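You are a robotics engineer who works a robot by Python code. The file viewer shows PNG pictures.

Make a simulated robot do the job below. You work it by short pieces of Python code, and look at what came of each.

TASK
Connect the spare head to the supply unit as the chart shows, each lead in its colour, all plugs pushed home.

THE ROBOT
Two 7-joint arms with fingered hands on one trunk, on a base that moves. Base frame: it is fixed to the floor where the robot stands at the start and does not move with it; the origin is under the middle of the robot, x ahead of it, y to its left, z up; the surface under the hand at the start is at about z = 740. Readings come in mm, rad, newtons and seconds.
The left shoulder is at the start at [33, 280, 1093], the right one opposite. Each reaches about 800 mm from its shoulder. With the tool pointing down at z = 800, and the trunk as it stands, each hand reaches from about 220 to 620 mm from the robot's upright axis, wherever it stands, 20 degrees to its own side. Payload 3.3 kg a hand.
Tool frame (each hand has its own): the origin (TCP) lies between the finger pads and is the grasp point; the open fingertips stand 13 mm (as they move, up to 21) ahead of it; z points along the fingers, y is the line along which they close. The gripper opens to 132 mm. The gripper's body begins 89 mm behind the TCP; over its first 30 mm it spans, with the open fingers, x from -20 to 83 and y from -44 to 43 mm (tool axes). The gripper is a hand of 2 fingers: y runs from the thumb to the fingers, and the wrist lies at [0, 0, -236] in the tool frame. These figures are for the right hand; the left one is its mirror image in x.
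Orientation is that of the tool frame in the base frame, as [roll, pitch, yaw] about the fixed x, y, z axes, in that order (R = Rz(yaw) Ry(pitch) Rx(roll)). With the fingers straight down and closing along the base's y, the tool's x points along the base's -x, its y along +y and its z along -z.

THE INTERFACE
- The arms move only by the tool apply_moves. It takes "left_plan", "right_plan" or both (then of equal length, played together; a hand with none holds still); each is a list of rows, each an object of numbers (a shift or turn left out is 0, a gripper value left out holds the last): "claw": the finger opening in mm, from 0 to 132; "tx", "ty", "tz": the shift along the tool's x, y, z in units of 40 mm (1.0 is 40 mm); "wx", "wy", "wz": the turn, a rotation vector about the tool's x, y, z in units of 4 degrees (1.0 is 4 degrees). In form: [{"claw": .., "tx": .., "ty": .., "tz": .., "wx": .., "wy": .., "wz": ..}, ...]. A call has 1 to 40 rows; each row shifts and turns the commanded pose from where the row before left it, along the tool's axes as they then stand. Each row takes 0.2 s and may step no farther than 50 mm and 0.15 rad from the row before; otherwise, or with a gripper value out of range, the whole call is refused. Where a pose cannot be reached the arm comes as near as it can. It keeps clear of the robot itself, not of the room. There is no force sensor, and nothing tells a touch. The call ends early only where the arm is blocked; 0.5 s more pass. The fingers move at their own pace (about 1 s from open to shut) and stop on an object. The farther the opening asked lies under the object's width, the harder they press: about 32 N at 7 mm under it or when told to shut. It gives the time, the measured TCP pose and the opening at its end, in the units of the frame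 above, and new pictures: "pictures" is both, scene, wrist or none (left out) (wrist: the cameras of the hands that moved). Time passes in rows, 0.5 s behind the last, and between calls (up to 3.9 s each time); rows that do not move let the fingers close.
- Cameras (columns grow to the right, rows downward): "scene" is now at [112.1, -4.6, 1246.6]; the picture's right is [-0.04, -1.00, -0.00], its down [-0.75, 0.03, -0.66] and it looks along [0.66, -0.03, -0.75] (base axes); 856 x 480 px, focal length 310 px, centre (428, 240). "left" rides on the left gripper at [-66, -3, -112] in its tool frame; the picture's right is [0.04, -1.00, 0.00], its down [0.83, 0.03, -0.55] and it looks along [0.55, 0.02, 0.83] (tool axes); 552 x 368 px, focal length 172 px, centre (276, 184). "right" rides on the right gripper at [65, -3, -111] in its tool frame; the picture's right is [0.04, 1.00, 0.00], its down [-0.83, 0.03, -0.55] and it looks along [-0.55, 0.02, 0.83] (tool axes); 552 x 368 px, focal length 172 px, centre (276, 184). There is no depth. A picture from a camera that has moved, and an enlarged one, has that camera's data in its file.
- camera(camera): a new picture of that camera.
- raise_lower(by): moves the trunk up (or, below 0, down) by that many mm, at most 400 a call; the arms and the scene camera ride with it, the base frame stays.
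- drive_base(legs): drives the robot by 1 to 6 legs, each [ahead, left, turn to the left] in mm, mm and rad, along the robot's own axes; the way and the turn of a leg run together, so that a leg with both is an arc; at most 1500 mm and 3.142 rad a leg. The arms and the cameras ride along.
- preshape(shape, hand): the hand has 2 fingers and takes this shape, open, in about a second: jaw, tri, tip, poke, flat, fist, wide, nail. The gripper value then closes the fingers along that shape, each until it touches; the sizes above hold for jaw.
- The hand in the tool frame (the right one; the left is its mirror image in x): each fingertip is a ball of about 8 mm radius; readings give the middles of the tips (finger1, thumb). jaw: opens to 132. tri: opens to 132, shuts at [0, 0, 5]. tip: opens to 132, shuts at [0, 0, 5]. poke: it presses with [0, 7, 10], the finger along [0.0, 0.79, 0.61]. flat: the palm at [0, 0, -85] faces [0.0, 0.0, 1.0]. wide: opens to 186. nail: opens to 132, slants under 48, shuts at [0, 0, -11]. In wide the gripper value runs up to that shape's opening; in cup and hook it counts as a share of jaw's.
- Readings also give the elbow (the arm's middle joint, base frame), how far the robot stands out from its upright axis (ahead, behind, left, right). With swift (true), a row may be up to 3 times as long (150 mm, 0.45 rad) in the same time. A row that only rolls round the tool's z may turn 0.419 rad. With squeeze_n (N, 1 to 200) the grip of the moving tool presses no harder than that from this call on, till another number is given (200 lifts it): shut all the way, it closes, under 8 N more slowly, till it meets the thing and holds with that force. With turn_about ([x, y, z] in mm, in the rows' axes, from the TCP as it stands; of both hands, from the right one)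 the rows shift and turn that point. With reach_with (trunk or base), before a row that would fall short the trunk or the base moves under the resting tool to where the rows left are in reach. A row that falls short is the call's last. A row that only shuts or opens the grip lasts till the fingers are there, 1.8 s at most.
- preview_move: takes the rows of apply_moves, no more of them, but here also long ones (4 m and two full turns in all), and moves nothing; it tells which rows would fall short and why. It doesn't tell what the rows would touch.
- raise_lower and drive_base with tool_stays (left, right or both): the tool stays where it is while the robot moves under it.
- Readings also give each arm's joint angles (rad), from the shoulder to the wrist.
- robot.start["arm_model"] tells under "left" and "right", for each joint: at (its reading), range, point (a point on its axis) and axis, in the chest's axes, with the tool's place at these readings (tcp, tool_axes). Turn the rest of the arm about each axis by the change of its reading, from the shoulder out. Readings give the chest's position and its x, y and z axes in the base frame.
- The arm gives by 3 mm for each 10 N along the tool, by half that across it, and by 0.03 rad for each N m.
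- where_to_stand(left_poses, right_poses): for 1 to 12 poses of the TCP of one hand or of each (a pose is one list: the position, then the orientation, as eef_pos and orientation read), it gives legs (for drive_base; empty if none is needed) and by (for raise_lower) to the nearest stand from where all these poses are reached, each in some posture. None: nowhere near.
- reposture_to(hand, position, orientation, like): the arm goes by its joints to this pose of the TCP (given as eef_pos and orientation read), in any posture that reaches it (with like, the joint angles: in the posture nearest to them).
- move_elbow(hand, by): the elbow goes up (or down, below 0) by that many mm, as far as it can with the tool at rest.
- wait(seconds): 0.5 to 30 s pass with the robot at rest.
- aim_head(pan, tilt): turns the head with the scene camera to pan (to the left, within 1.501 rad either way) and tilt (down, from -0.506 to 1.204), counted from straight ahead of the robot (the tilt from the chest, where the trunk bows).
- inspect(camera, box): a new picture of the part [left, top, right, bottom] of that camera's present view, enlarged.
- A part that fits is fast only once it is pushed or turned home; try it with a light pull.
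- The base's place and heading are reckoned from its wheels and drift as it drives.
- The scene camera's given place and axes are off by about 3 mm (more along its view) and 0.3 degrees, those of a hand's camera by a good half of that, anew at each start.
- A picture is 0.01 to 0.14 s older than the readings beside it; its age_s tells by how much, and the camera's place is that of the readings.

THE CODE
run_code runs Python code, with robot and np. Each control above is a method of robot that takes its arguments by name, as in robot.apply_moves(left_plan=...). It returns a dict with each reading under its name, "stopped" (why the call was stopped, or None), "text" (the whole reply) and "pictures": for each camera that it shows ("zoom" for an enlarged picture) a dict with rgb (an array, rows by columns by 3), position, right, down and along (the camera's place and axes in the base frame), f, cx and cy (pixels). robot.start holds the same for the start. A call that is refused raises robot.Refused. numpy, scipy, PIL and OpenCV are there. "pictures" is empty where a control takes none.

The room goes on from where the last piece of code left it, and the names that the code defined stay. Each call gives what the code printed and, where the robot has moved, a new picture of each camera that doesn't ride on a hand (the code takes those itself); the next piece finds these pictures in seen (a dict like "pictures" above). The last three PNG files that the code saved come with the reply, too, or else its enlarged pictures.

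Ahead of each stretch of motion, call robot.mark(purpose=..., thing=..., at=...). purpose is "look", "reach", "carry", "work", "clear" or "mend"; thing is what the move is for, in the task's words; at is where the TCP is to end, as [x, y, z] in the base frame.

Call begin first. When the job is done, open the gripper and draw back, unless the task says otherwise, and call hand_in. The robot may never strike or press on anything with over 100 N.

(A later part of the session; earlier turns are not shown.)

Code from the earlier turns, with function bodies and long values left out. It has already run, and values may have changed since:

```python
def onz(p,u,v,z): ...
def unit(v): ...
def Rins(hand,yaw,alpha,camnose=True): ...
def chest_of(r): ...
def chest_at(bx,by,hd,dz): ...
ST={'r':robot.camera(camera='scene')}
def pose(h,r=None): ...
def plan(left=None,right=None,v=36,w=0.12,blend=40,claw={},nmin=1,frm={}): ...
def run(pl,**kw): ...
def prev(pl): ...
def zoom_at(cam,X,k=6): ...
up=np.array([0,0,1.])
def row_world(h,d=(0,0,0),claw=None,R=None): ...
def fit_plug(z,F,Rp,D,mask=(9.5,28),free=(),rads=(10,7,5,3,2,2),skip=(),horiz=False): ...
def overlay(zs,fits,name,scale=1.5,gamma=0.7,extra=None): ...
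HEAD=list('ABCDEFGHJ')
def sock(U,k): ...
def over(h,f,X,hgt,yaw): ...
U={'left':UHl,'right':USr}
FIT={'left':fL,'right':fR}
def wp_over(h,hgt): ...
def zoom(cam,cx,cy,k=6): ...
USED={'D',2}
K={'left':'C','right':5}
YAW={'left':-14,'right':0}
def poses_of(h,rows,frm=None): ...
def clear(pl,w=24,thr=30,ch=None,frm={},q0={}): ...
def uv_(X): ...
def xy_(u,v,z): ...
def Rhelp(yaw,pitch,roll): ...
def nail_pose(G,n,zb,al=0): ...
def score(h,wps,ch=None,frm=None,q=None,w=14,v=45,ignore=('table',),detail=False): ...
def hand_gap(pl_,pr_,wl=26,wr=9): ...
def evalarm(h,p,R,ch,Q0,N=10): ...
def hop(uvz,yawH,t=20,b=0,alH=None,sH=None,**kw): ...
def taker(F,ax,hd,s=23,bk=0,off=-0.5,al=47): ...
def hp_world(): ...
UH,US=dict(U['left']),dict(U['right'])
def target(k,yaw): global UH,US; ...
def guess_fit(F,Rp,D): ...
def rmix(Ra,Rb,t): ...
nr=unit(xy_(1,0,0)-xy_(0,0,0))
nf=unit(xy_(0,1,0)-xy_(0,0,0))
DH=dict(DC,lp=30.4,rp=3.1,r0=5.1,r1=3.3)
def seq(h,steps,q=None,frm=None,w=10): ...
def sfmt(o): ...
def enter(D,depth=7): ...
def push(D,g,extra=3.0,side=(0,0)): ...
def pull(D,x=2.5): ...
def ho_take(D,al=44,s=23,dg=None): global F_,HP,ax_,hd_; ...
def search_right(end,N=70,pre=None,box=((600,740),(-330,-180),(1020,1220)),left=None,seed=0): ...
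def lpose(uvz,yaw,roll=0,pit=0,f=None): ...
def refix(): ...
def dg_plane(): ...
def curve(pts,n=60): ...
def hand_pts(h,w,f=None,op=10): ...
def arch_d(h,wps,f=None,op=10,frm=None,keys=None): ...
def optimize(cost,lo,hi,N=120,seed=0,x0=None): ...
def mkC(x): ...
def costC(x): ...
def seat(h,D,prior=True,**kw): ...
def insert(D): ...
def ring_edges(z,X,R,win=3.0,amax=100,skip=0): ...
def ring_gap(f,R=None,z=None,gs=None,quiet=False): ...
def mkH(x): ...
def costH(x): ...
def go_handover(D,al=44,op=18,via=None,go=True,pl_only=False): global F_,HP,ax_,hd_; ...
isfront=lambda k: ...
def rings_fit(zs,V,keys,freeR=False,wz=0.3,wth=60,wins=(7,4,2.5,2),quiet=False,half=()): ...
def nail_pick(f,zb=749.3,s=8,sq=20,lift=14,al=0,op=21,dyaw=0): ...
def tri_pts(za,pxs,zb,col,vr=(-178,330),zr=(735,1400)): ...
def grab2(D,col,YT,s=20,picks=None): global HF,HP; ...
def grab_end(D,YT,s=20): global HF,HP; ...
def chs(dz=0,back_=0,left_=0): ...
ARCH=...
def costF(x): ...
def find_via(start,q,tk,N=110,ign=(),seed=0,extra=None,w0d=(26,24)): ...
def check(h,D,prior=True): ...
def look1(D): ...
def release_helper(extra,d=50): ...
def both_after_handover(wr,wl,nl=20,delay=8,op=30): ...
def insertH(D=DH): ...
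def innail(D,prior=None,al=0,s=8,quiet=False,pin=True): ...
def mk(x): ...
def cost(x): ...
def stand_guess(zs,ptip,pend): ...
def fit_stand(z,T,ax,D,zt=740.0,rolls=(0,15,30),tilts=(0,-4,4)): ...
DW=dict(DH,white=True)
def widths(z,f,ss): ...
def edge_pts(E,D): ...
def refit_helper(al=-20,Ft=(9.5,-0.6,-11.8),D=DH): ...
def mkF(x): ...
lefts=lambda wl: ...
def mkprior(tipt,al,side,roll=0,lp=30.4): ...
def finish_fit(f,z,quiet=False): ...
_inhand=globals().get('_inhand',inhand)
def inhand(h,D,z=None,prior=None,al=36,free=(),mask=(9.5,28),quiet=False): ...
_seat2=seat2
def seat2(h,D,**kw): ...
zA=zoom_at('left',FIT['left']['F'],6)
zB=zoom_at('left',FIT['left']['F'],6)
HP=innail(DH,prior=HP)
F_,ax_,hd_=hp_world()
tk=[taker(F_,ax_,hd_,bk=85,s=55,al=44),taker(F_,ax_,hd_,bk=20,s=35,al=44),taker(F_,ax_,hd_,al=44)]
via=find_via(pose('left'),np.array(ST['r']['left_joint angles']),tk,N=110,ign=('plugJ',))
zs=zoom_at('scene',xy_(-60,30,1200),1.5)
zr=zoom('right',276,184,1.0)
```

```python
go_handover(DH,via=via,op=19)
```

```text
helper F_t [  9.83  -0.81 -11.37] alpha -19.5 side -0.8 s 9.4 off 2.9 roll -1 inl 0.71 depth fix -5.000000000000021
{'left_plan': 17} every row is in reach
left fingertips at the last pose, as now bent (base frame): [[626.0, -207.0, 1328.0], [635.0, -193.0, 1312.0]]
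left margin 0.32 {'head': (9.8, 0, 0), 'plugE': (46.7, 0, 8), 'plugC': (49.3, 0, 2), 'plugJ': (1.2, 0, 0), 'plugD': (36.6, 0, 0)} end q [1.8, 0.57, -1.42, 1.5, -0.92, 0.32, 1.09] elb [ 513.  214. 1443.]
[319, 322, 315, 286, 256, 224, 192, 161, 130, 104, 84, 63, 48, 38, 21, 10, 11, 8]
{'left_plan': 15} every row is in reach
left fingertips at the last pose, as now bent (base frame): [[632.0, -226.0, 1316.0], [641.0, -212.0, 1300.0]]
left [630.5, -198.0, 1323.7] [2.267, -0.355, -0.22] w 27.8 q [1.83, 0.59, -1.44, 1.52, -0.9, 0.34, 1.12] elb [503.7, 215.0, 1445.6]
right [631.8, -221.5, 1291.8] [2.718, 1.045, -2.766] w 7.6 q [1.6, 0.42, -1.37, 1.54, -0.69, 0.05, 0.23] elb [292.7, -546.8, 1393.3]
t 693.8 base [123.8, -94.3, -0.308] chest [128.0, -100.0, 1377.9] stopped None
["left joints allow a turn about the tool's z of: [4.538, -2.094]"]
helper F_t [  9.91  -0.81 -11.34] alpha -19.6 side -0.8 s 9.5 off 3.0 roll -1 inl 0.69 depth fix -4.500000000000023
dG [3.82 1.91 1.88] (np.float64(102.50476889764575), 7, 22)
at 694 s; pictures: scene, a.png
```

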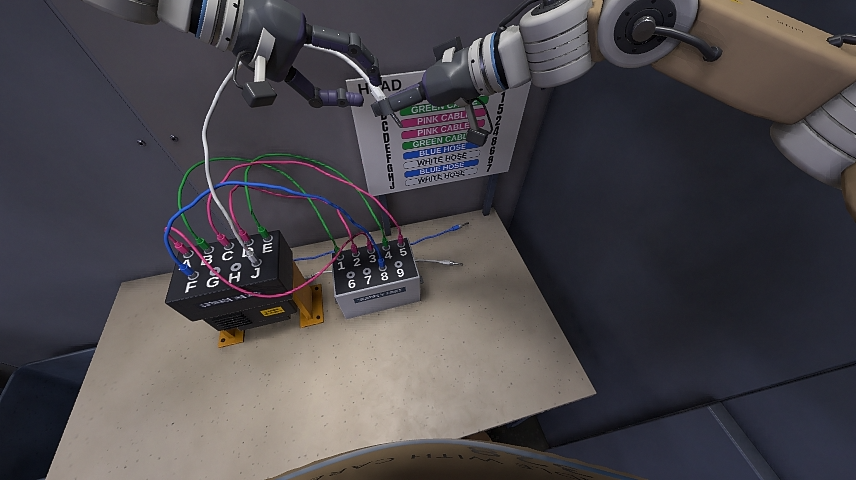

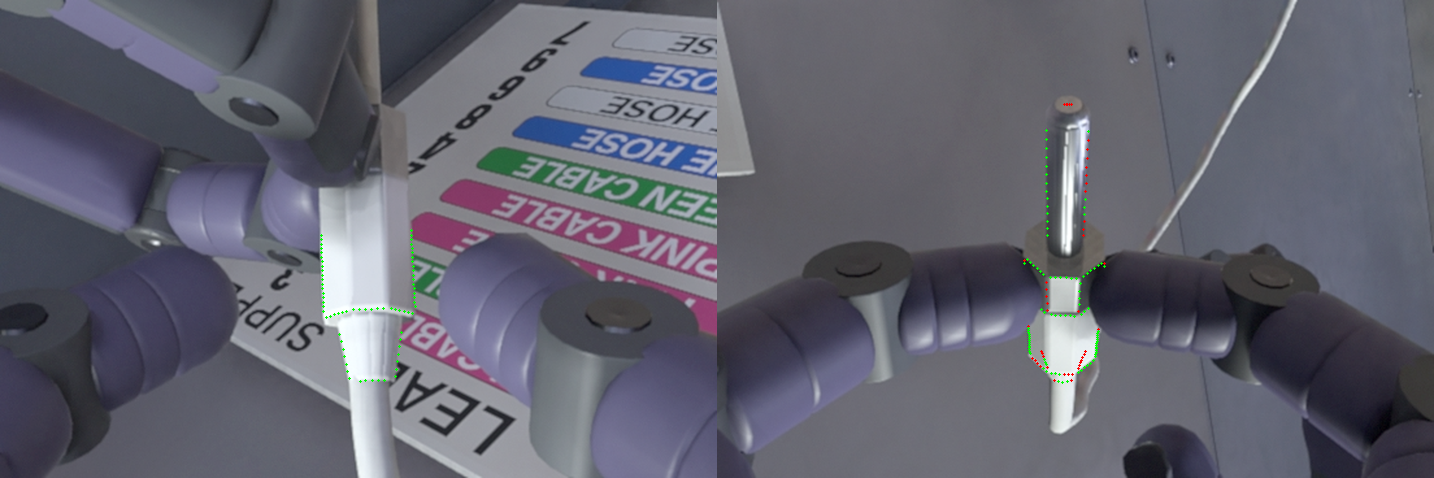

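```python
dg=dg_plane();print(dg,dg@ax_,dg@hd_,dg@np.cross(ax_,hd_));Fho=F_+dg
ho_take(DH,dg=dg,s=21.5)
```

```text
[3.44 2.56 2.18] 4.644666086220847 -1.5519325427892223e-16 1.2354225409901798
left [638.2, -214.1, 1307.4] [2.267, -0.35, -0.214] w 27.8 q [1.8, 0.53, -1.46, 1.46, -0.87, 0.32, 1.09] elb [511.3, 203.7, 1440.5]
right [631.8, -221.5, 1291.8] [2.718, 1.045, -2.766] w 7.6 q [1.6, 0.42, -1.37, 1.54, -0.69, 0.05, 0.23] elb [292.7, -546.8, 1393.3]
t 695.0 base [123.8, -94.3, -0.308] chest [128.1, -100.1, 1377.9] stopped None
["left joints allow a turn about the tool's z of: [4.712, -2.269]"]
helper F_t [  9.75  -0.82 -11.31] alpha -18.8 side -0.9 s 9.3 off 2.8 roll -1 inl 0.61 depth fix -5.700000000000019
ball minus plug: s 26.7 ahead -1.2 side 3.3
at 695 s; pictures: scene, a.png
```

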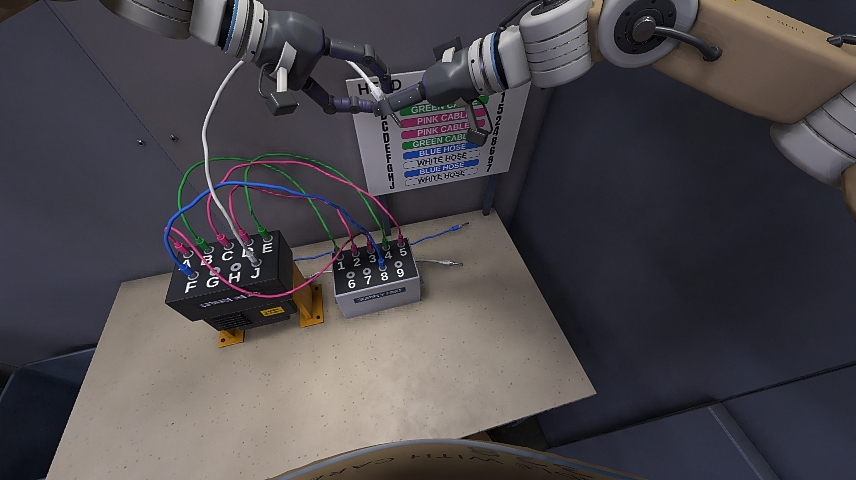

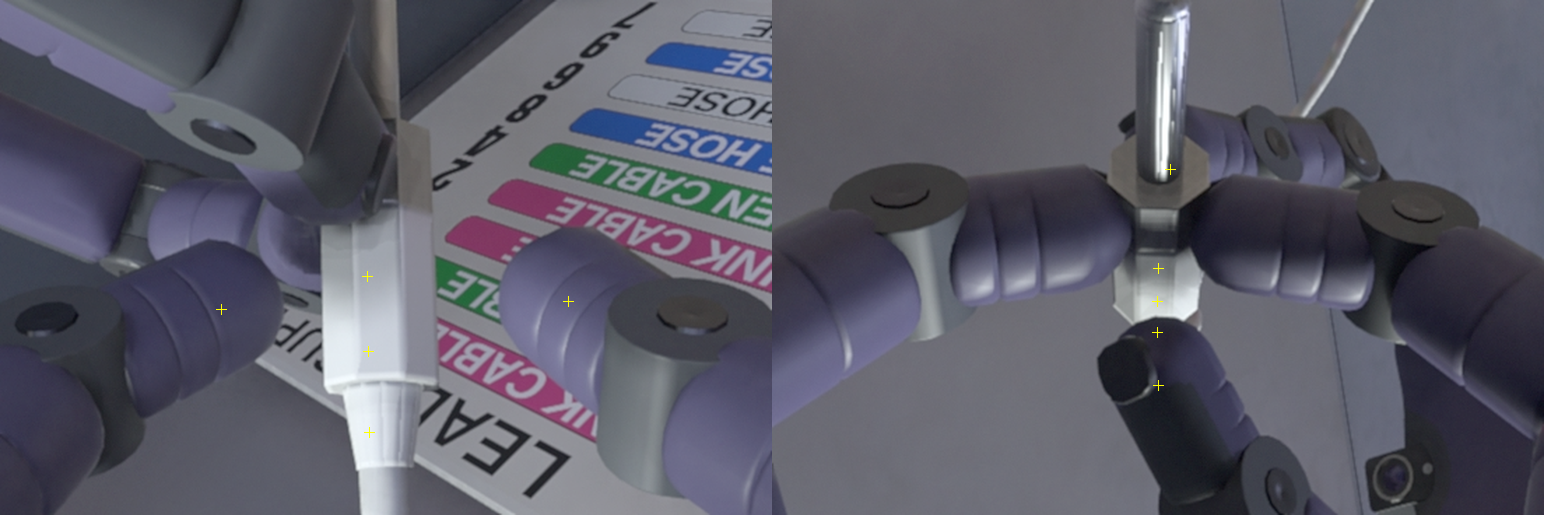

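```python
run({'left_plan':[row_world('left',hd_*1.4-np.cross(ax_,hd_)*1.2),{},{'claw':0},{},{}]})
target(7,-10);print(U['left'])
FIT['left']=guess_fit(Fho+np.cross(ax_,hd_)*0.5,pose('right')[1]@HP['Rt'],DW);f=FIT['left'];print(f['Ft'],f['al'])
zs=zoom_at('scene',xy_(300,-40,746),5);overlay([zs,zoom('left',276,166,4.5)],[None,None],'a.png',scale=1.4)
```

```text
left [638.3, -217.7, 1305.3] [2.267, -0.35, -0.214] w 10.0 q [1.8, 0.53, -1.46, 1.46, -0.87, 0.31, 1.09] elb [510.2, 199.2, 1439.6]
right [631.7, -221.3, 1292.3] [2.718, 1.045, -2.766] w 7.4 q [1.6, 0.42, -1.37, 1.54, -0.69, 0.05, 0.23] elb [292.7, -546.8, 1393.3]
t 697.0 base [123.8, -94.3, -0.308] chest [128.0, -100.1, 1377.9] stopped None
["left joints allow a turn about the tool's z of: [4.712, -2.269]"]
{'o': array([718.22, -82.49, 868.5 ]), 'th': np.float64(-0.09887819344886718), 'P': 40.49}
[-15.48   0.63  17.21] 43.94820468847589
at 697 s; pictures: scene, a.png
```

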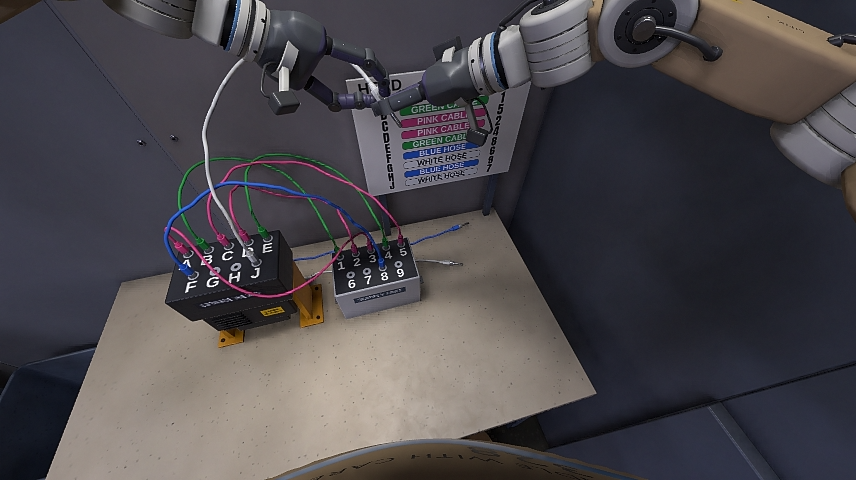

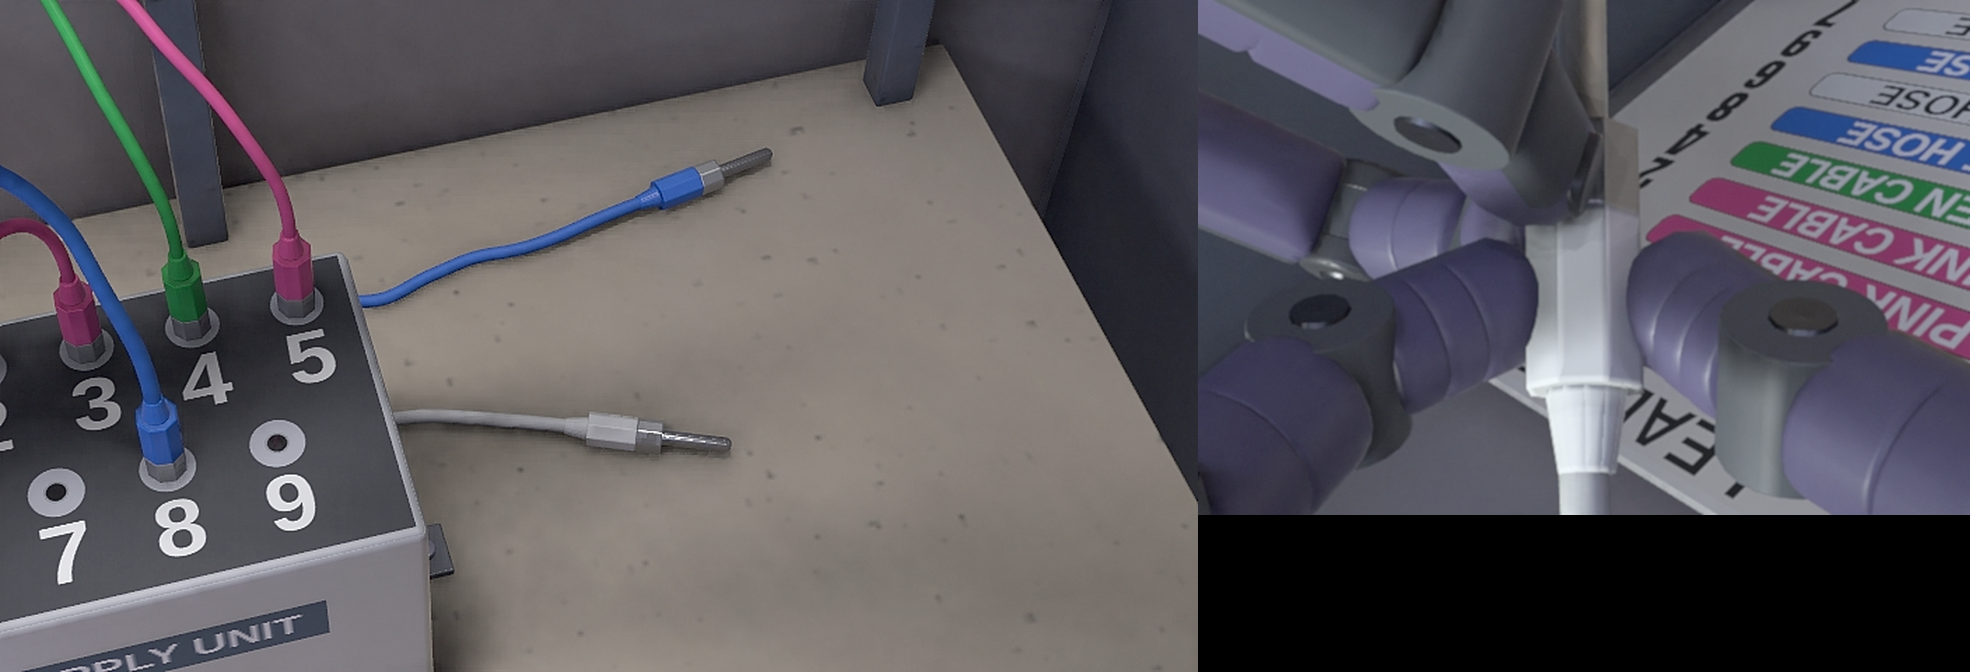

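```python
def plug_from(zs,pt,pe,sc=1.4):
    a=onz(zs,pt[0]/sc,pt[1]/sc,747);b=onz(zs,pe[0]/sc,pe[1]/sc,748.5);n=unit((a-b)*[1,1,0]);F=a-n*30.4;print(uv_(F).round(1),'len %.1f'%np.linalg.norm(a-b),'dir %.0f'%np.degrees(np.arctan2(n@nf,n@nr)));return F,n
Fw,nw=plug_from(zs,(731,445),(568,426));Fb,nb=plug_from(zs,(772,154),(640,202));UVw=(uv_(Fw),np.degrees(np.arctan2(nw@nf,nw@nr)));UVb=(uv_(Fb),np.degrees(np.arctan2(nb@nf,nb@nr)))
bx,by,_=ST['r']['robot x, y, heading']
def chat(hd,dz): return chest_at(bx-dz*0.04*np.cos(np.radians(hd)),by-dz*0.04*np.sin(np.radians(hd)),hd,dz)
print(chat(-17.6,285)[0],chest_of(ST['r'])[0])
for hd in (-5,3,10,18):
  for dz in (0,60,120):
    row=[]
    for al in (0,8):
        w=nail_pose(Fw-8*nw,nw,749.3,al);e=evalarm('right',*w,chat(hd,dz),np.array([1.4,0.3,-1.9,1.0,-1.0,-0.5,-0.5]),N=8)
        row.append('%.2f/%s %s %s'%(e[1],int(e[2]),e[3],e[4].round(1)) if e[1] is not None else 'none')
    print(hd,dz,row)
```

```text
[309.2  19.8 747. ] len 70.6 dir 23
[ 381.6 -115.4  747. ] len 71.8 dir -10
[ 130.57  -96.76 1378.3 ] [ 128.  -100.1 1377.9]
-5 0 ['none', 'none']
-5 60 ['none', 'none']
-5 120 ['none', 'none']
3 0 ['0.29/38 table [ 1.7  0.2 -2.2  0.6 -1.2  0.6 -0.5]', 'none']
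3 60 ['0.09/38 table [ 1.5  0.1 -2.5  0.4 -1.   0.7 -0.4]', 'none']
3 120 ['none', 'none']
10 0 ['0.33/38 table [ 1.8  0.5 -2.2  1.  -1.1  0.4 -0.3]', '0.24/37 table [ 1.7  0.3 -2.3  0.8 -1.2  0.5 -0.4]']
10 60 ['0.33/38 table [ 1.5  0.5 -2.   0.8 -1.1  0.3 -0.5]', '0.25/37 table [ 1.5  0.2 -2.3  0.6 -1.2  0.5 -0.5]']
10 120 ['0.21/38 table [ 1.4  0.3 -2.2  0.5 -1.   0.4 -0.5]', 'none']
18 0 ['0.31/38 table [ 1.8  0.8 -2.2  1.3 -1.2  0.2 -0.3]', '0.24/37 table [ 1.8  0.7 -2.2  1.2 -1.2  0.3 -0.2]']
18 60 ['0.39/38 table [ 1.6  0.8 -2.1  1.2 -1.1  0.2 -0.3]', '0.30/37 table [ 1.6  0.6 -2.2  1.  -1.2  0.2 -0.3]']
18 120 ['0.30/38 table [ 1.3  0.7 -1.6  0.9 -1.2 -0.  -0.6]', '0.30/37 table [ 1.4  0.5 -2.   0.7 -1.2  0.2 -0.5]']
at 697 s; pictures: none, as the robot has not moved
```

```python
def sockpose(k,yaw,hgt):
    V=UH if k in HEAD else U['left'];return over('left',FIT['left'],sock(V,k),hgt,yaw)
def e_(h,w,c,q):
    e=evalarm(h,*w,c,np.array(q),N=8);return '%.2f/%d %s q4 %.1f'%(e[1],e[2],e[3],e[4][3]) if e[1] is not None else 'none'
ha_,hb_=hop((105,85,1268),51,45,18,alT=44);qs=[1.15,0,-2,1,-0.6,-0.9,1]
for hd in (8,14,20):
  for dz in (285,200,120):
    c=chat(hd,dz)
    print(hd,dz,'G',e_('left',sockpose('G',-8,0),c,[1.1,1.0,-1.6,1.8,-0.5,-0.8,0.4]),'| 6',e_('left',sockpose(6,-12,-32),c,qs),'| 9',e_('left',sockpose(9,-20,-32),c,qs),'| hoR',e_('right',ha_,c,[1.56,0.29,-1.43,1.46,-0.59,0.03,0.2]),'| hoL',e_('left',hb_,c,[1.6,0.65,-1.2,1.6,-1.1,0.2,1.0]))
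  c=chat(hd,285)
  print('   lift',[e_('right',(xy_(u,v,1365),Rhelp(y,52,0)),c,[2.3,0.2,-1.6,1.7,-1.2,0.2,-0.4]) for u,v,y in ((183,160,12),(120,160,25),(250,130,15))],'grab',[e_('left',(xy_(u,v,792),Rins('left',-45,40)),c,[0.7,0.45,-2,1.45,0.2,-0.6,-0.3]) for u,v in ((30,215),(120,190))])
```

```text
8 285 G 0.87/36 plugF q4 1.5 | 6 0.09/39 plug8 q4 0.5 | 9 none | hoR 0.41/38 rwall q4 2.1 | hoL 0.19/209 chart q4 0.6
8 200 G 0.66/36 plugF q4 1.7 | 6 0.26/39 plug8 q4 1.0 | 9 none | hoR 0.43/37 rwall q4 2.1 | hoL 0.13/209 chart q4 0.5
8 120 G 0.57/36 plugF q4 1.7 | 6 0.31/39 plug8 q4 1.2 | 9 none | hoR 0.49/50 rwall q4 1.9 | hoL none
   lift ['0.20/101 rwall q4 2.2', '0.30/125 rwall q4 2.1', '0.16/36 rwall q4 2.2'] grab ['0.46/54 table q4 0.9', 'none']
14 285 G 0.80/36 plugF q4 1.4 | 6 none | 9 none | hoR 0.27/38 rwall q4 2.2 | hoL none
14 200 G 0.69/36 plugF q4 1.5 | 6 0.13/39 plug8 q4 0.9 | 9 none | hoR 0.31/37 rwall q4 2.2 | hoL none
14 120 G 0.61/36 plugF q4 1.6 | 6 0.18/39 plug8 q4 1.1 | 9 none | hoR 0.40/50 rwall q4 2.1 | hoL none
   lift ['0.13/100 rwall q4 2.3', '0.24/125 rwall q4 2.2', '0.04/33 rwall q4 2.3'] grab ['0.33/54 table q4 0.7', 'none']
20 285 G 0.63/36 plugF q4 1.2 | 6 none | 9 none | hoR 0.15/27 rwall q4 2.4 | hoL none
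20 200 G 0.66/36 plugF q4 1.3 | 6 none | 9 none | hoR 0.19/44 rwall q4 2.3 | hoL none
20 120 G 0.63/36 plugF q4 1.4 | 6 0.05/39 plug8 q4 1.0 | 9 none | hoR 0.33/51 rwall q4 2.2 | hoL none
   lift ['0.05/101 rwall q4 2.5', '0.16/127 rwall q4 2.3', 'none'] grab ['0.10/54 table q4 0.4', 'none']
at 697 s; pictures: none, as the robot has not moved
```

```python
ALW=4;Gw=Fw-8*nw;wh=nail_pose(Gw,nw,783,ALW);w2=nail_pose(Gw,nw,749.3,ALW);print(wh[0])
Wr=(np.array([572,-385,1035.]),wh[1]);YAW['left']=-8
wr=search_right(Wr,N=50,box=((540,680),(-340,-220),(1100,1240)))
o,q=seq('right',[('arm',wr),('turn',14),('ride',-230),('arm',[wh]),('arm',[w2])]);print(sfmt(o),q.round(2))
pl0,Rl0=pose('left');w4=wp_over('left',13)
wl=[(xy_(125,55,1200),rmix(Rl0,w4[1],0.15)),(xy_(85,62,1070),rmix(Rl0,w4[1],0.5)),(w4[0]+up*38+nr*2+nf*6,rmix(Rl0,w4[1],0.92)),w4]
print(score('left',wl+[wp_over('left',-33)],w=10)[:3],arch_d('left',wl,FIT['left']))
zs=zoom_at('scene',xy_(-40,40,1050),2.0);zr=zoom('right',330,60,2.0);overlay([zs,zr],[None,None],'a.png',scale=1.3)
```

```text
[ 674.58 -380.3   772.03]
(np.float64(-0.1679618906747308), np.float64(47.06809437751815), 'rwall') [ 667.1  -281.98 1180.38    0.25    2.06]
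-0.13 46 rwall | 0.01 120 rwall | 9.00 97 supply | 0.01 76 supply | 9.00 1000000000 None [ 1.76  0.48 -2.56  1.11 -0.8   0.46 -0.09]
(np.float64(0.4379247152052541), np.float64(1.3851706069600773), 'plug8') -6.592697017969545
at 697 s; pictures: a.png
```

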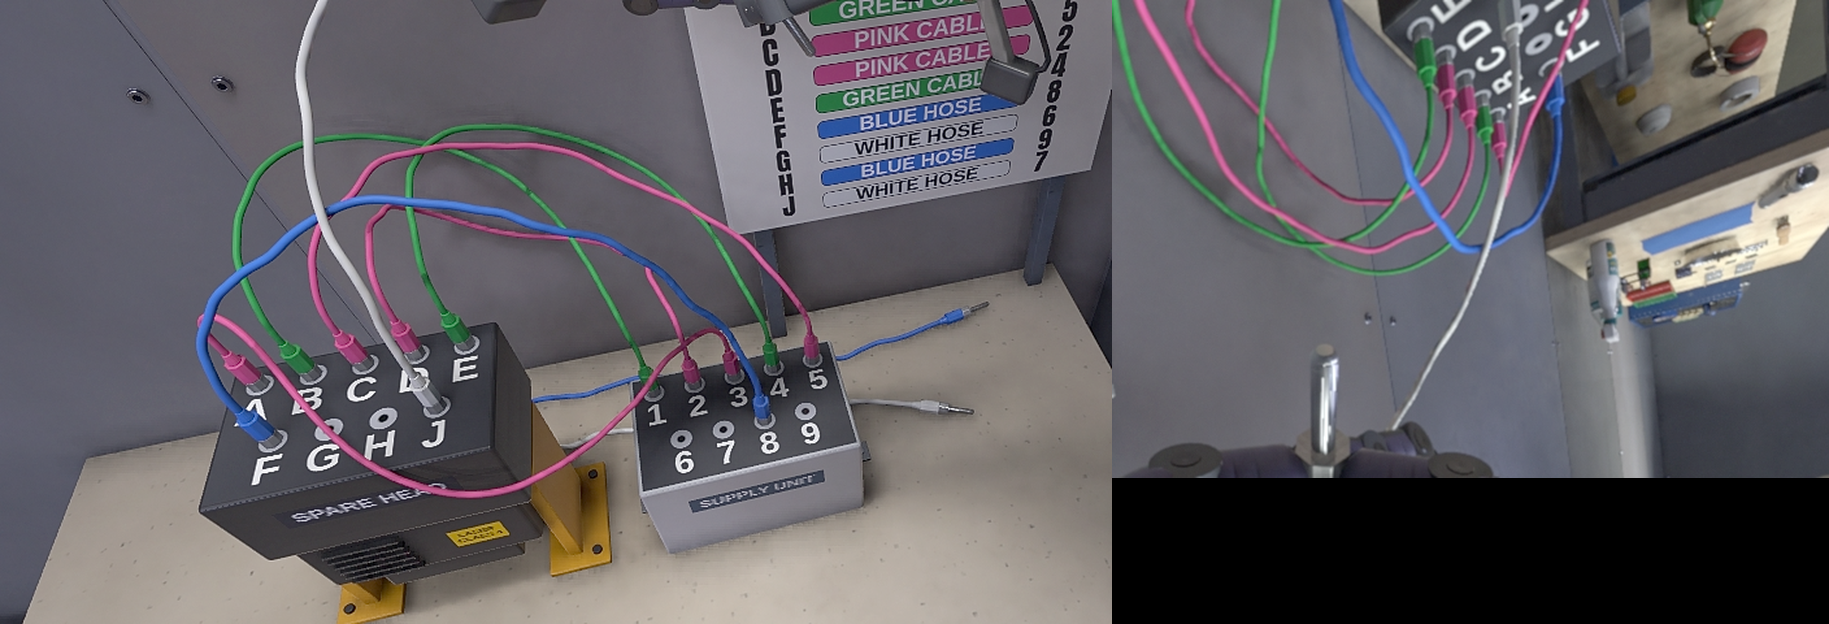

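```python
print(tri_pts(zs,[(x/1.3,y/1.3) for x,y in [(208,370),(210,300),(260,255),(320,215),(380,200),(450,207),(520,220)]],zr,'blue',zr=(900,1400)))
for x in (520,545,570):
  for a_ in (ALW,):
    Wr=(np.array([x,-385,1035.]),wh[1]);wr=release_helper([])+[(np.array([600,-280,1190.]),rmix(pose('right')[1],wh[1],0.45)),Wr]
    o,q=seq('right',[('arm',wr),('turn',14),('ride',-230),('arm',[wh]),('arm',[w2])]);print(x,sfmt(o),q.round(2),robot.preview_move(**plan(right=wr))['text'][:100])
```

```text
[[[-173, 172, 1193], [-269, 55, 1075]], [[-146, 171, 1238], [-245, 36, 1120], [-359, -120, 985], [-373, -140, 967]], [[-124, 152, 1244], [-207, 20, 1138], [-260, -64, 1070]], [[-97, 134, 1248], [-169, -3, 1144]], [[-68, 132, 1250], [-120, 15, 1162]], [[-29, 159, 1259], [-31, 152, 1254], [-64, 64, 1185], [-81, 17, 1148]], [[-5, 144, 1231], [-18, 98, 1193], [-41, 19, 1128]]]
520 0.23 26 rwall | 0.16 66 rwall | 9.00 69 rwall | 0.20 76 supply | 9.00 1000000000 None [ 1.59  0.56 -2.1   0.96 -1.16  0.25 -0.38] every row is in reach
right fingertips at the last pose, as now bent (base frame): [[511.0, -378.0, 
545 0.25 26 rwall | 0.16 76 rwall | 9.00 79 rwall | 0.22 76 supply | 9.00 1000000000 None [ 1.59  0.56 -2.08  0.96 -1.17  0.24 -0.39] every row is in reach
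right fingertips at the last pose, as now bent (base frame): [[536.0, -378.0, 
570 -0.10 26 rwall | 0.01 119 rwall | 9.00 97 supply | 0.01 76 supply | 9.00 1000000000 None [ 1.76  0.48 -2.56  1.11 -0.8   0.46 -0.09] right hand would fall short: row 14 (row 14: joint 3 at its end (1 is at the shoulder); short by 10.
at 697 s; pictures: scene
```

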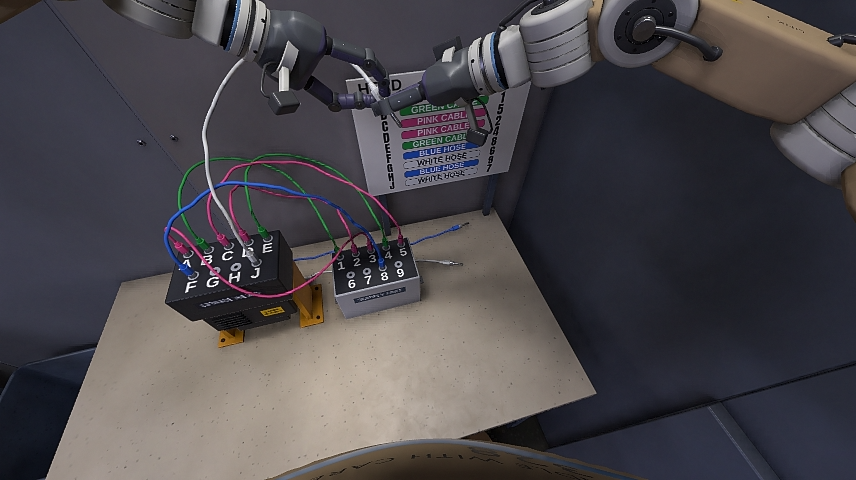

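```python
ARCH['F8']=curve([(-270,61,1033),(-269,55,1075),(-245,36,1120),(-207,20,1140),(-120,15,1158),(-41,19,1128),(20,28,1085),(70,45,1020),(98,58,960),(101,61,915)],90)
Wr=(np.array([540,-385,1035.]),wh[1])
wr=search_right(Wr,N=60,box=((560,700),(-330,-200),(1100,1250)))
def mkS(x): return [lpose(x[0:3],x[3],x[4],x[5]),lpose(x[6:9],x[9],0,x[10]),w4]
def costS(x):
    w=mkS(x);s=score('left',w+[wp_over('left',-33)],w=10,ignore=('table','supply','plug8'));a=arch_d('left',w,FIT['left']);P=np.array([pose('left')[0]]+[q[0] for q in w]);L=np.linalg.norm(np.diff(P,axis=0),axis=1).sum()
    return 150*min(s[0],0.3)+2*min(a,8)-0.08*L+0.3*(x[5]+x[10]),round(s[0],2),round(s[1]),s[2],s[3].round(2),round(a),round(L)
xS=optimize(costS,[70,70,1020,-35,0,10, 58,75,895,-16,0],[130,140,1120,-8,20,32, 75,115,940,-4,16],N=80)
wl=mkS(xS);pl,ok=both_after_handover(wr,wl,nl=22,delay=8)
print([uv_(a[0]+a[1]@FIT['left']['tipt']).round().astype(int).tolist() for a in poses_of('left',pl['left_plan'])[7::2]])
```

```text
(np.float64(0.2486660212884415), np.float64(45.052877274781565), 'rwall') [ 624.14 -243.74 1223.72    0.35   -9.72]
[79.8, 118.8, 1061.0, -35.0, 12.6, 32.0, 68.6, 115.0, 914.6, -11.4, 9.8] (np.float64(0.31), 42, 'plug2', array([ 1.21, -0.05, -2.26,  1.12, -0.68, -0.87,  1.38]), 8, 404)
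[8, 8, 18, 43, 51, 50, 58, 68, 84, 98, 109, 117, 123, 127, 132, 137, 145, 154, 160, 168, 172, 176, 177, 178, 178, 181, 183, 181, 180, 179]
left margin 0.41 {'supply': (52.3, 29, 0), 'plug2': (44.3, 29, 0), 'plug3': (45.6, 29, 8), 'plug8': (14.8, 29, 8)} end q [1.31, 0.01, -2.16, 1.3, -0.86, -0.91, 1.47] elb [ 487.   57. 1288.]
right margin 0.25 {'rwall': (18.2, 3, 23)} end q [1.67, -0.12, -2.21, 0.79, -1.21, 0.49, -0.43] elb [ 349. -404. 1390.]
{'left_plan': 30, 'right_plan': 30} every row is in reach
left fingertips at the last pose, as now bent (base frame): [[650.0, -147.0, 934.0], [653.0, -123.0, 934.0]]
right fingertips at the last pose, as now bent (base frame): [[531.0, -378.0, 1047.0], [552.0, -390.0, 1047.0]]
[[170, 99, 1270], [166, 100, 1259], [153, 103, 1228], [132, 108, 1179], [110, 113, 1128], [90, 117, 1078], [78, 118, 1027], [75, 118, 985], [72, 115, 944], [67, 98, 907], [63, 73, 888], [62, 63, 881]]
at 697 s; pictures: scene
```

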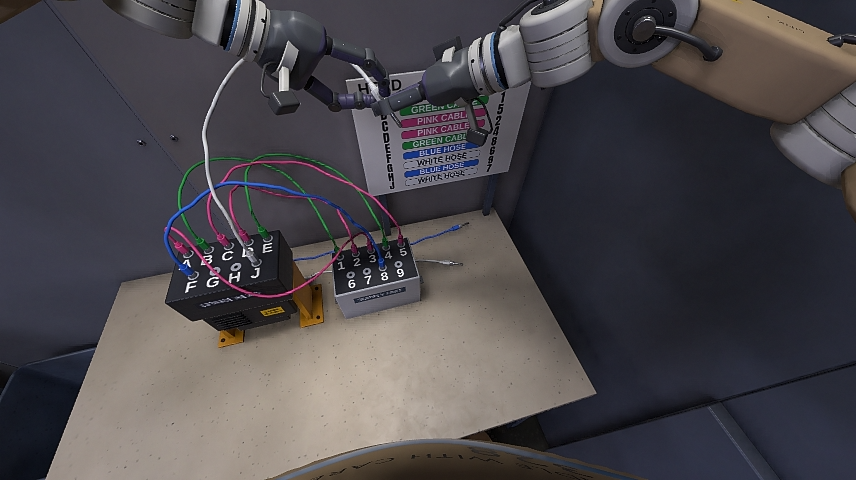

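```python
p,R=pose('right');ax=R@HP['axt'];best=[]
for a_,b_,c_ in [(1,0.3,0),(1,0,0.5),(1,-0.3,0.5),(1,-0.5,0),(1,-0.6,0.6),(1,-0.9,0.3)]:
    v=unit(-a_*ax-b_*R[:,2]-c_*up);v=unit(v-R[:,1]*(v@R[:,1])*0.7);w=[(p+v*42,R)]+wr[1:]
    pr=plan(right=w,v=38,w=0.125,blend=40);print((a_,b_,c_),(R.T@v).round(2),[int(hand_gap(pose('left'),b,10,30)[0]) for b in poses_of('right',pr['right_plan'])[:8]],end=' ');clear(pr,w=12,thr=60);best.append(w)
```

```text
(1, 0.3, 0) [ 0.84 -0.   -0.55] [17, 40, 46, 49, 59, 70, 85, 99] right margin 0.25 {'rwall': (23.7, 1, 23)} end q [1.67, -0.12, -2.21, 0.8, -1.21, 0.49, -0.43] elb [ 349. -404. 1390.]
(1, 0, 0.5) [ 1.   -0.03 -0.07] [19, 39, 45, 49, 59, 69, 85, 99] right margin 0.25 {'rwall': (32.1, 1, 23)} end q [1.67, -0.12, -2.21, 0.79, -1.21, 0.49, -0.43] elb [ 349. -404. 1390.]
(1, -0.3, 0.5) [ 0.99 -0.03  0.15] [18, 36, 44, 49, 58, 69, 85, 99] right margin 0.25 {'rwall': (37.2, 1, 23)} end q [1.67, -0.12, -2.21, 0.79, -1.21, 0.49, -0.43] elb [ 349. -404. 1390.]
(1, -0.5, 0) [ 0.98 -0.    0.19] [18, 36, 44, 49, 58, 69, 85, 99] right margin 0.25 {'rwall': (38.1, 1, 23)} end q [1.67, -0.12, -2.21, 0.79, -1.21, 0.49, -0.43] elb [ 349. -404. 1390.]
(1, -0.6, 0.6) [ 0.94 -0.03  0.35] [16, 33, 42, 48, 58, 69, 85, 99] right margin 0.25 {'rwall': (41.4, 0, 23)} end q [1.67, -0.12, -2.21, 0.79, -1.21, 0.49, -0.43] elb [ 349. -404. 1390.]
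(1, -0.9, 0.3) [ 0.86 -0.02  0.51] [14, 31, 40, 47, 57, 69, 85, 99] right margin 0.25 {'rwall': (43.7, 0, 23)} end q [1.67, -0.12, -2.21, 0.79, -1.21, 0.49, -0.43] elb [ 349. -404. 1390.]
at 697 s; pictures: none, as the robot has not moved
```

```python
def release_helper(extra,d=42):
    p,R=pose('right');v=unit(-(R@HP['axt'])+0.3*R[:,2]);return [(p+v*d,R)]+extra
pl,ok=both_after_handover(best[3],wl,nl=22,delay=7)
if ok:
    robot.mark(purpose='carry',thing='white hose plug to supply socket 7',at=w4[0].tolist());run(pl)
    f=_inhand('left',DW,prior=FIT['left']);f1=inhand('left',DW,prior=FIT['left']);d=look1(DW)
```

```text
[8, 8, 18, 36, 44, 49, 58, 69, 86, 99, 112, 123, 132, 134, 137, 145, 154, 160, 168, 172, 176, 177, 178, 178, 181, 183, 181, 180, 179]
left margin 0.41 {'supply': (52.3, 28, 0), 'plug2': (44.3, 28, 0), 'plug3': (45.6, 28, 8), 'plug8': (14.8, 28, 8)} end q [1.31, 0.01, -2.16, 1.3, -0.86, -0.91, 1.47] elb [ 487.   57. 1288.]
right margin 0.25 {'rwall': (38.1, 3, 23)} end q [1.67, -0.12, -2.21, 0.79, -1.21, 0.49, -0.43] elb [ 349. -404. 1390.]
{'left_plan': 29, 'right_plan': 29} every row is in reach
left fingertips at the last pose, as now bent (base frame): [[650.0, -147.0, 934.0], [653.0, -123.0, 934.0]]
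right fingertips at the last pose, as now bent (base frame): [[531.0, -378.0, 1047.0], [552.0, -390.0, 1047.0]]
left [648.6, -134.8, 937.7] [3.124, -0.8, -0.127] w 10.1 q [1.3, 0.02, -2.14, 1.33, -0.88, -0.94, 1.48] elb [484.6, 57.5, 1290.7]
right [539.9, -383.7, 1034.2] [3.14, -0.073, -2.06] w 30.0 q [1.66, -0.12, -2.18, 0.8, -1.24, 0.46, -0.44] elb [346.5, -403.2, 1393.8]
t 704.8 base [123.8, -94.3, -0.308] chest [128.2, -101.8, 1381.6] stopped None
["left joints allow a turn about the tool's z of: [4.887, -4.363]", "right joints allow a turn about the tool's z of: [3.665, -2.793]"]
left tip_t [-36.25  -0.37  40.95] alpha 45.8 side -1.2 s 20.4 off -1.1 roll -2 inl 0.66 rms 0.32 
tip_t [-38.06  -0.43  38.92] alpha 42.7 side -1.3 s 20.4 off -1.1 roll -3 inl 0.75 rms 0.33
tip_t [-38.16  -0.25  38.9 ] alpha 42.5 side -1.1 s 20.4 off -1.0 roll -2 inl 0.74 rms 0.34
holes [6, 9, 7] o [719.86 -82.97 869.68] th -5.60 rms 0.074
   by holes [-3.43  2.07 13.55]
rings [(1, 61), (2, 61), (3, 61), (4, 31), (6, 61), (7, 61), (8, 61), (9, 61), (1, 61), (2, 61), (3, 61), (4, 25), (6, 61), (7, 61), (8, 61)] o [720.04 -83.06 869.21] th -5.54 Rfront 10.36 med 0.25
   by rings [-3.67  2.22 14.02]
left tip minus hole [-3.04  2.12 13.53] tilt deg [ 1.63 -0.64]
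at 705 s; pictures: scene, a.png
```

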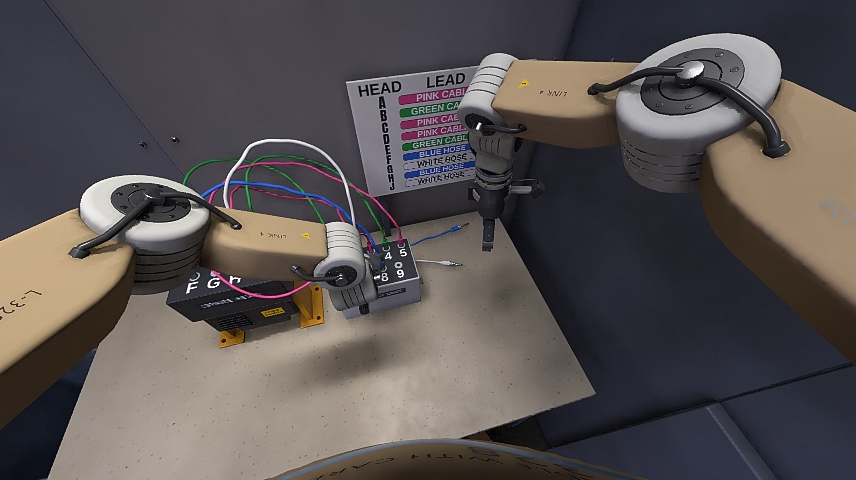

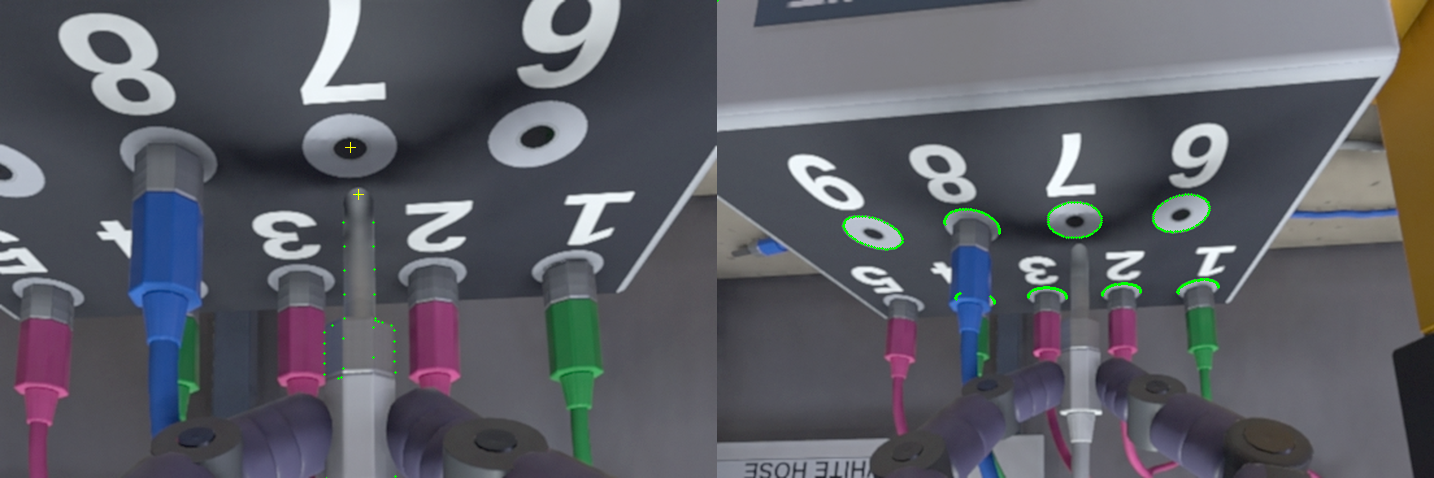

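```python
def insertH(D=DH):
    ims=[];fs=[]
    def snap(): ims.append(FIT['left']['zr']);fs.append(None)
    g,d=enter(D,22);snap();ok=False
    if 3<g<15 and np.abs(np.degrees(FIT['left']['ax'][:2])).max()<7:
        g,d=push(D,g,extra=3.2);snap();g1=g
        if g<0.6:
            g,d=pull(D,3.8);snap();ok=g<0.55 and g-g1<0.4
    overlay(ims,fs,'a.png',scale=1.15);print('HOME' if ok else 'NOT YET');return ok
ok=insertH(DW)
```

```text
left [649.8, -137.0, 904.9] [3.116, -0.834, -0.117] w 10.4 q [1.22, -0.02, -2.21, 1.2, -0.71, -0.95, 1.38] elb [472.7, 55.2, 1265.5]
right [538.8, -385.2, 1035.2] [3.14, -0.073, -2.06] w 30.0 q [1.67, -0.12, -2.18, 0.79, -1.24, 0.46, -0.44] elb [346.8, -406.2, 1392.8]
t 707.3 base [123.8, -94.3, -0.308] chest [126.4, -100.3, 1378.5] stopped None
["left joints allow a turn about the tool's z of: [4.712, -4.189]"]
  ring: gap 11.59 R 10.19 side -0.03 n 61 rms 0.24
  gap 11.59 s 20.0 inl 0.75 tilt [-1.78 -0.29] ring minus model [-0.56 -0.1   0.02] tcp [ 649.8 -137.   904.9]
  near edge 11.39
left [648.0, -136.7, 893.4] [3.112, -0.837, -0.117] w 10.6 q [1.2, -0.03, -2.24, 1.15, -0.66, -0.93, 1.36] elb [470.5, 52.5, 1257.7]
right [539.1, -385.4, 1034.0] [3.14, -0.073, -2.06] w 30.0 q [1.66, -0.12, -2.19, 0.78, -1.24, 0.47, -0.44] elb [348.2, -401.9, 1386.3]
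t 708.6 base [123.8, -94.3, -0.308] chest [125.5, -99.7, 1378.3] stopped None
["left joints allow a turn about the tool's z of: [4.712, -4.189]"]
  ring: gap 0.41 R 10.15 side -0.02 n 61 rms 0.28
  gap 0.41 s 19.4 inl 0.77 tilt [-1.91  0.18] ring minus model [-2.8  -0.09  0.23] tcp [ 648.  -136.7  893.4]
  near edge 0.18
  preload 6.1
left [649.9, -135.7, 894.8] [3.113, -0.825, -0.12] w 10.5 q [1.21, -0.02, -2.22, 1.18, -0.68, -0.94, 1.36] elb [470.4, 55.2, 1259.5]
right [540.4, -384.7, 1035.0] [3.14, -0.073, -2.06] w 30.0 q [1.67, -0.12, -2.18, 0.8, -1.24, 0.46, -0.44] elb [345.0, -402.8, 1392.3]
t 710.0 base [123.8, -94.3, -0.308] chest [130.0, -100.4, 1378.1] stopped None
["left joints allow a turn about the tool's z of: [4.712, -4.189]"]
  ring: gap 0.42 R 10.11 side 0.08 n 60 rms 0.24
  gap 0.42 s 20.7 inl 0.75 tilt [-1.56  0.37] ring minus model [-1.13  0.43  0.34] tcp [ 649.9 -135.7  894.8]
  near edge 0.23
  pull 2.4
HOME
at 710 s; pictures: scene, a.png
```

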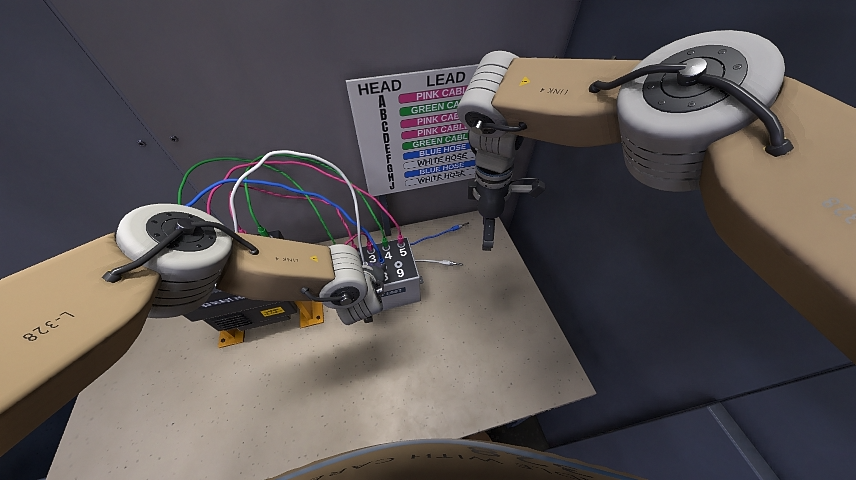

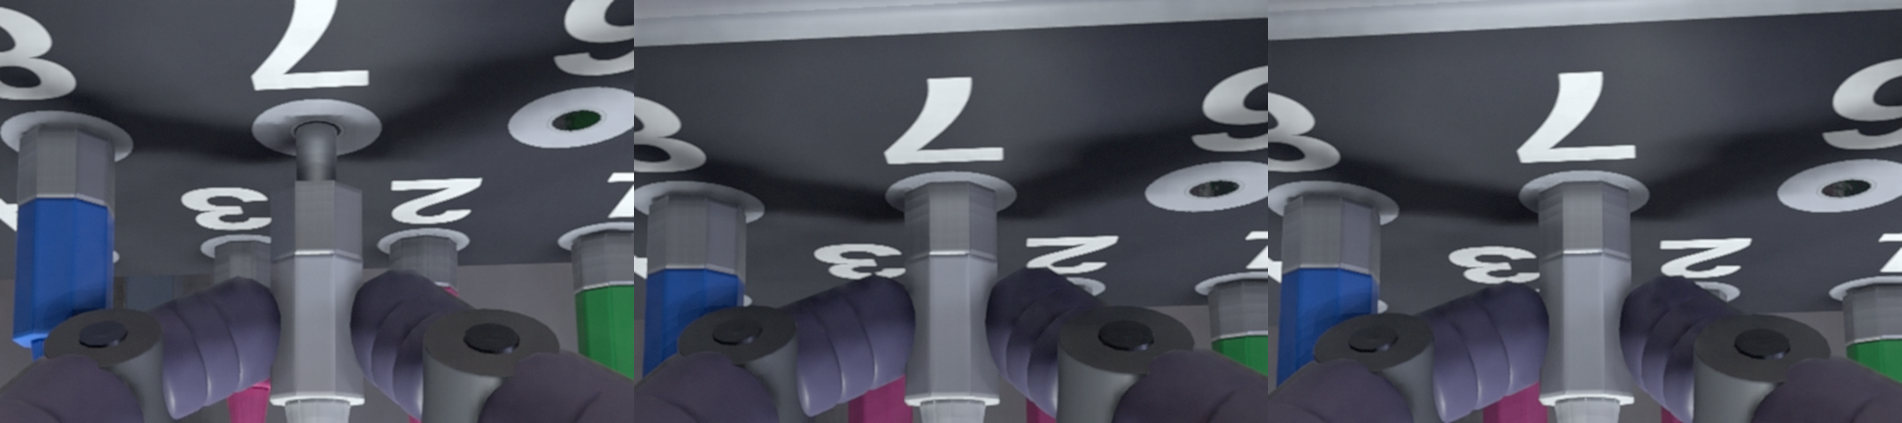

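```python
USED.add(7)
p,R=pose('left');WL=(np.array([566,-125,1032.]),Rins('left',-36,42))
wl=[(p+nf*22+up*14,R),(xy_(63,135,950),rmix(R,WL[1],0.3)),WL]
pl=plan(left=wl,v=30,blend=36);pl['left_plan']=[{'claw':19}]+pl['left_plan'];pl['left_plan'][5]['claw']=30
clear(pl,w=18);r=prev(pl);print(arch_d('left',wl,None,25))
if 'short' not in r['text']:
    robot.mark(purpose='clear',thing='white hose plug in supply socket 7',at=WL[0].tolist());run(pl)
    zs=zoom_at('scene',xy_(-40,40,1050),2.0);zl=zoom('left',276,184,1.0);overlay([zs,zl],[None,None],'a.png',scale=1.3)
```

```text
left margin 0.28 {'supply': (12.1, 0, 0), 'plug8': (-1.3, 0, 10), 'plug7': (0.6, 0, 0)} end q [1.64, 0.26, -2.28, 2.1, -0.65, -1.08, 1.22] elb [ 522.  126. 1379.]
{'left_plan': 9} every row is in reach
left fingertips at the last pose, as now bent (base frame): [[561.0, -137.0, 1030.0], [573.0, -117.0, 1031.0]]
3.2612000042291776
left [564.6, -124.7, 1033.0] [3.139, -0.84, -0.62] w 31.0 q [1.59, 0.3, -2.2, 2.11, -0.73, -1.11, 1.21] elb [517.6, 136.0, 1367.6]
right [539.9, -384.2, 1035.2] [3.14, -0.073, -2.06] w 30.0 q [1.67, -0.12, -2.18, 0.8, -1.24, 0.46, -0.44] elb [344.7, -405.5, 1391.8]
t 713.7 base [123.8, -94.3, -0.308] chest [127.7, -100.2, 1379.4] stopped None
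["left joints allow a turn about the tool's z of: [4.538, -5.236]"]
at 714 s; pictures: scene, a.png
```

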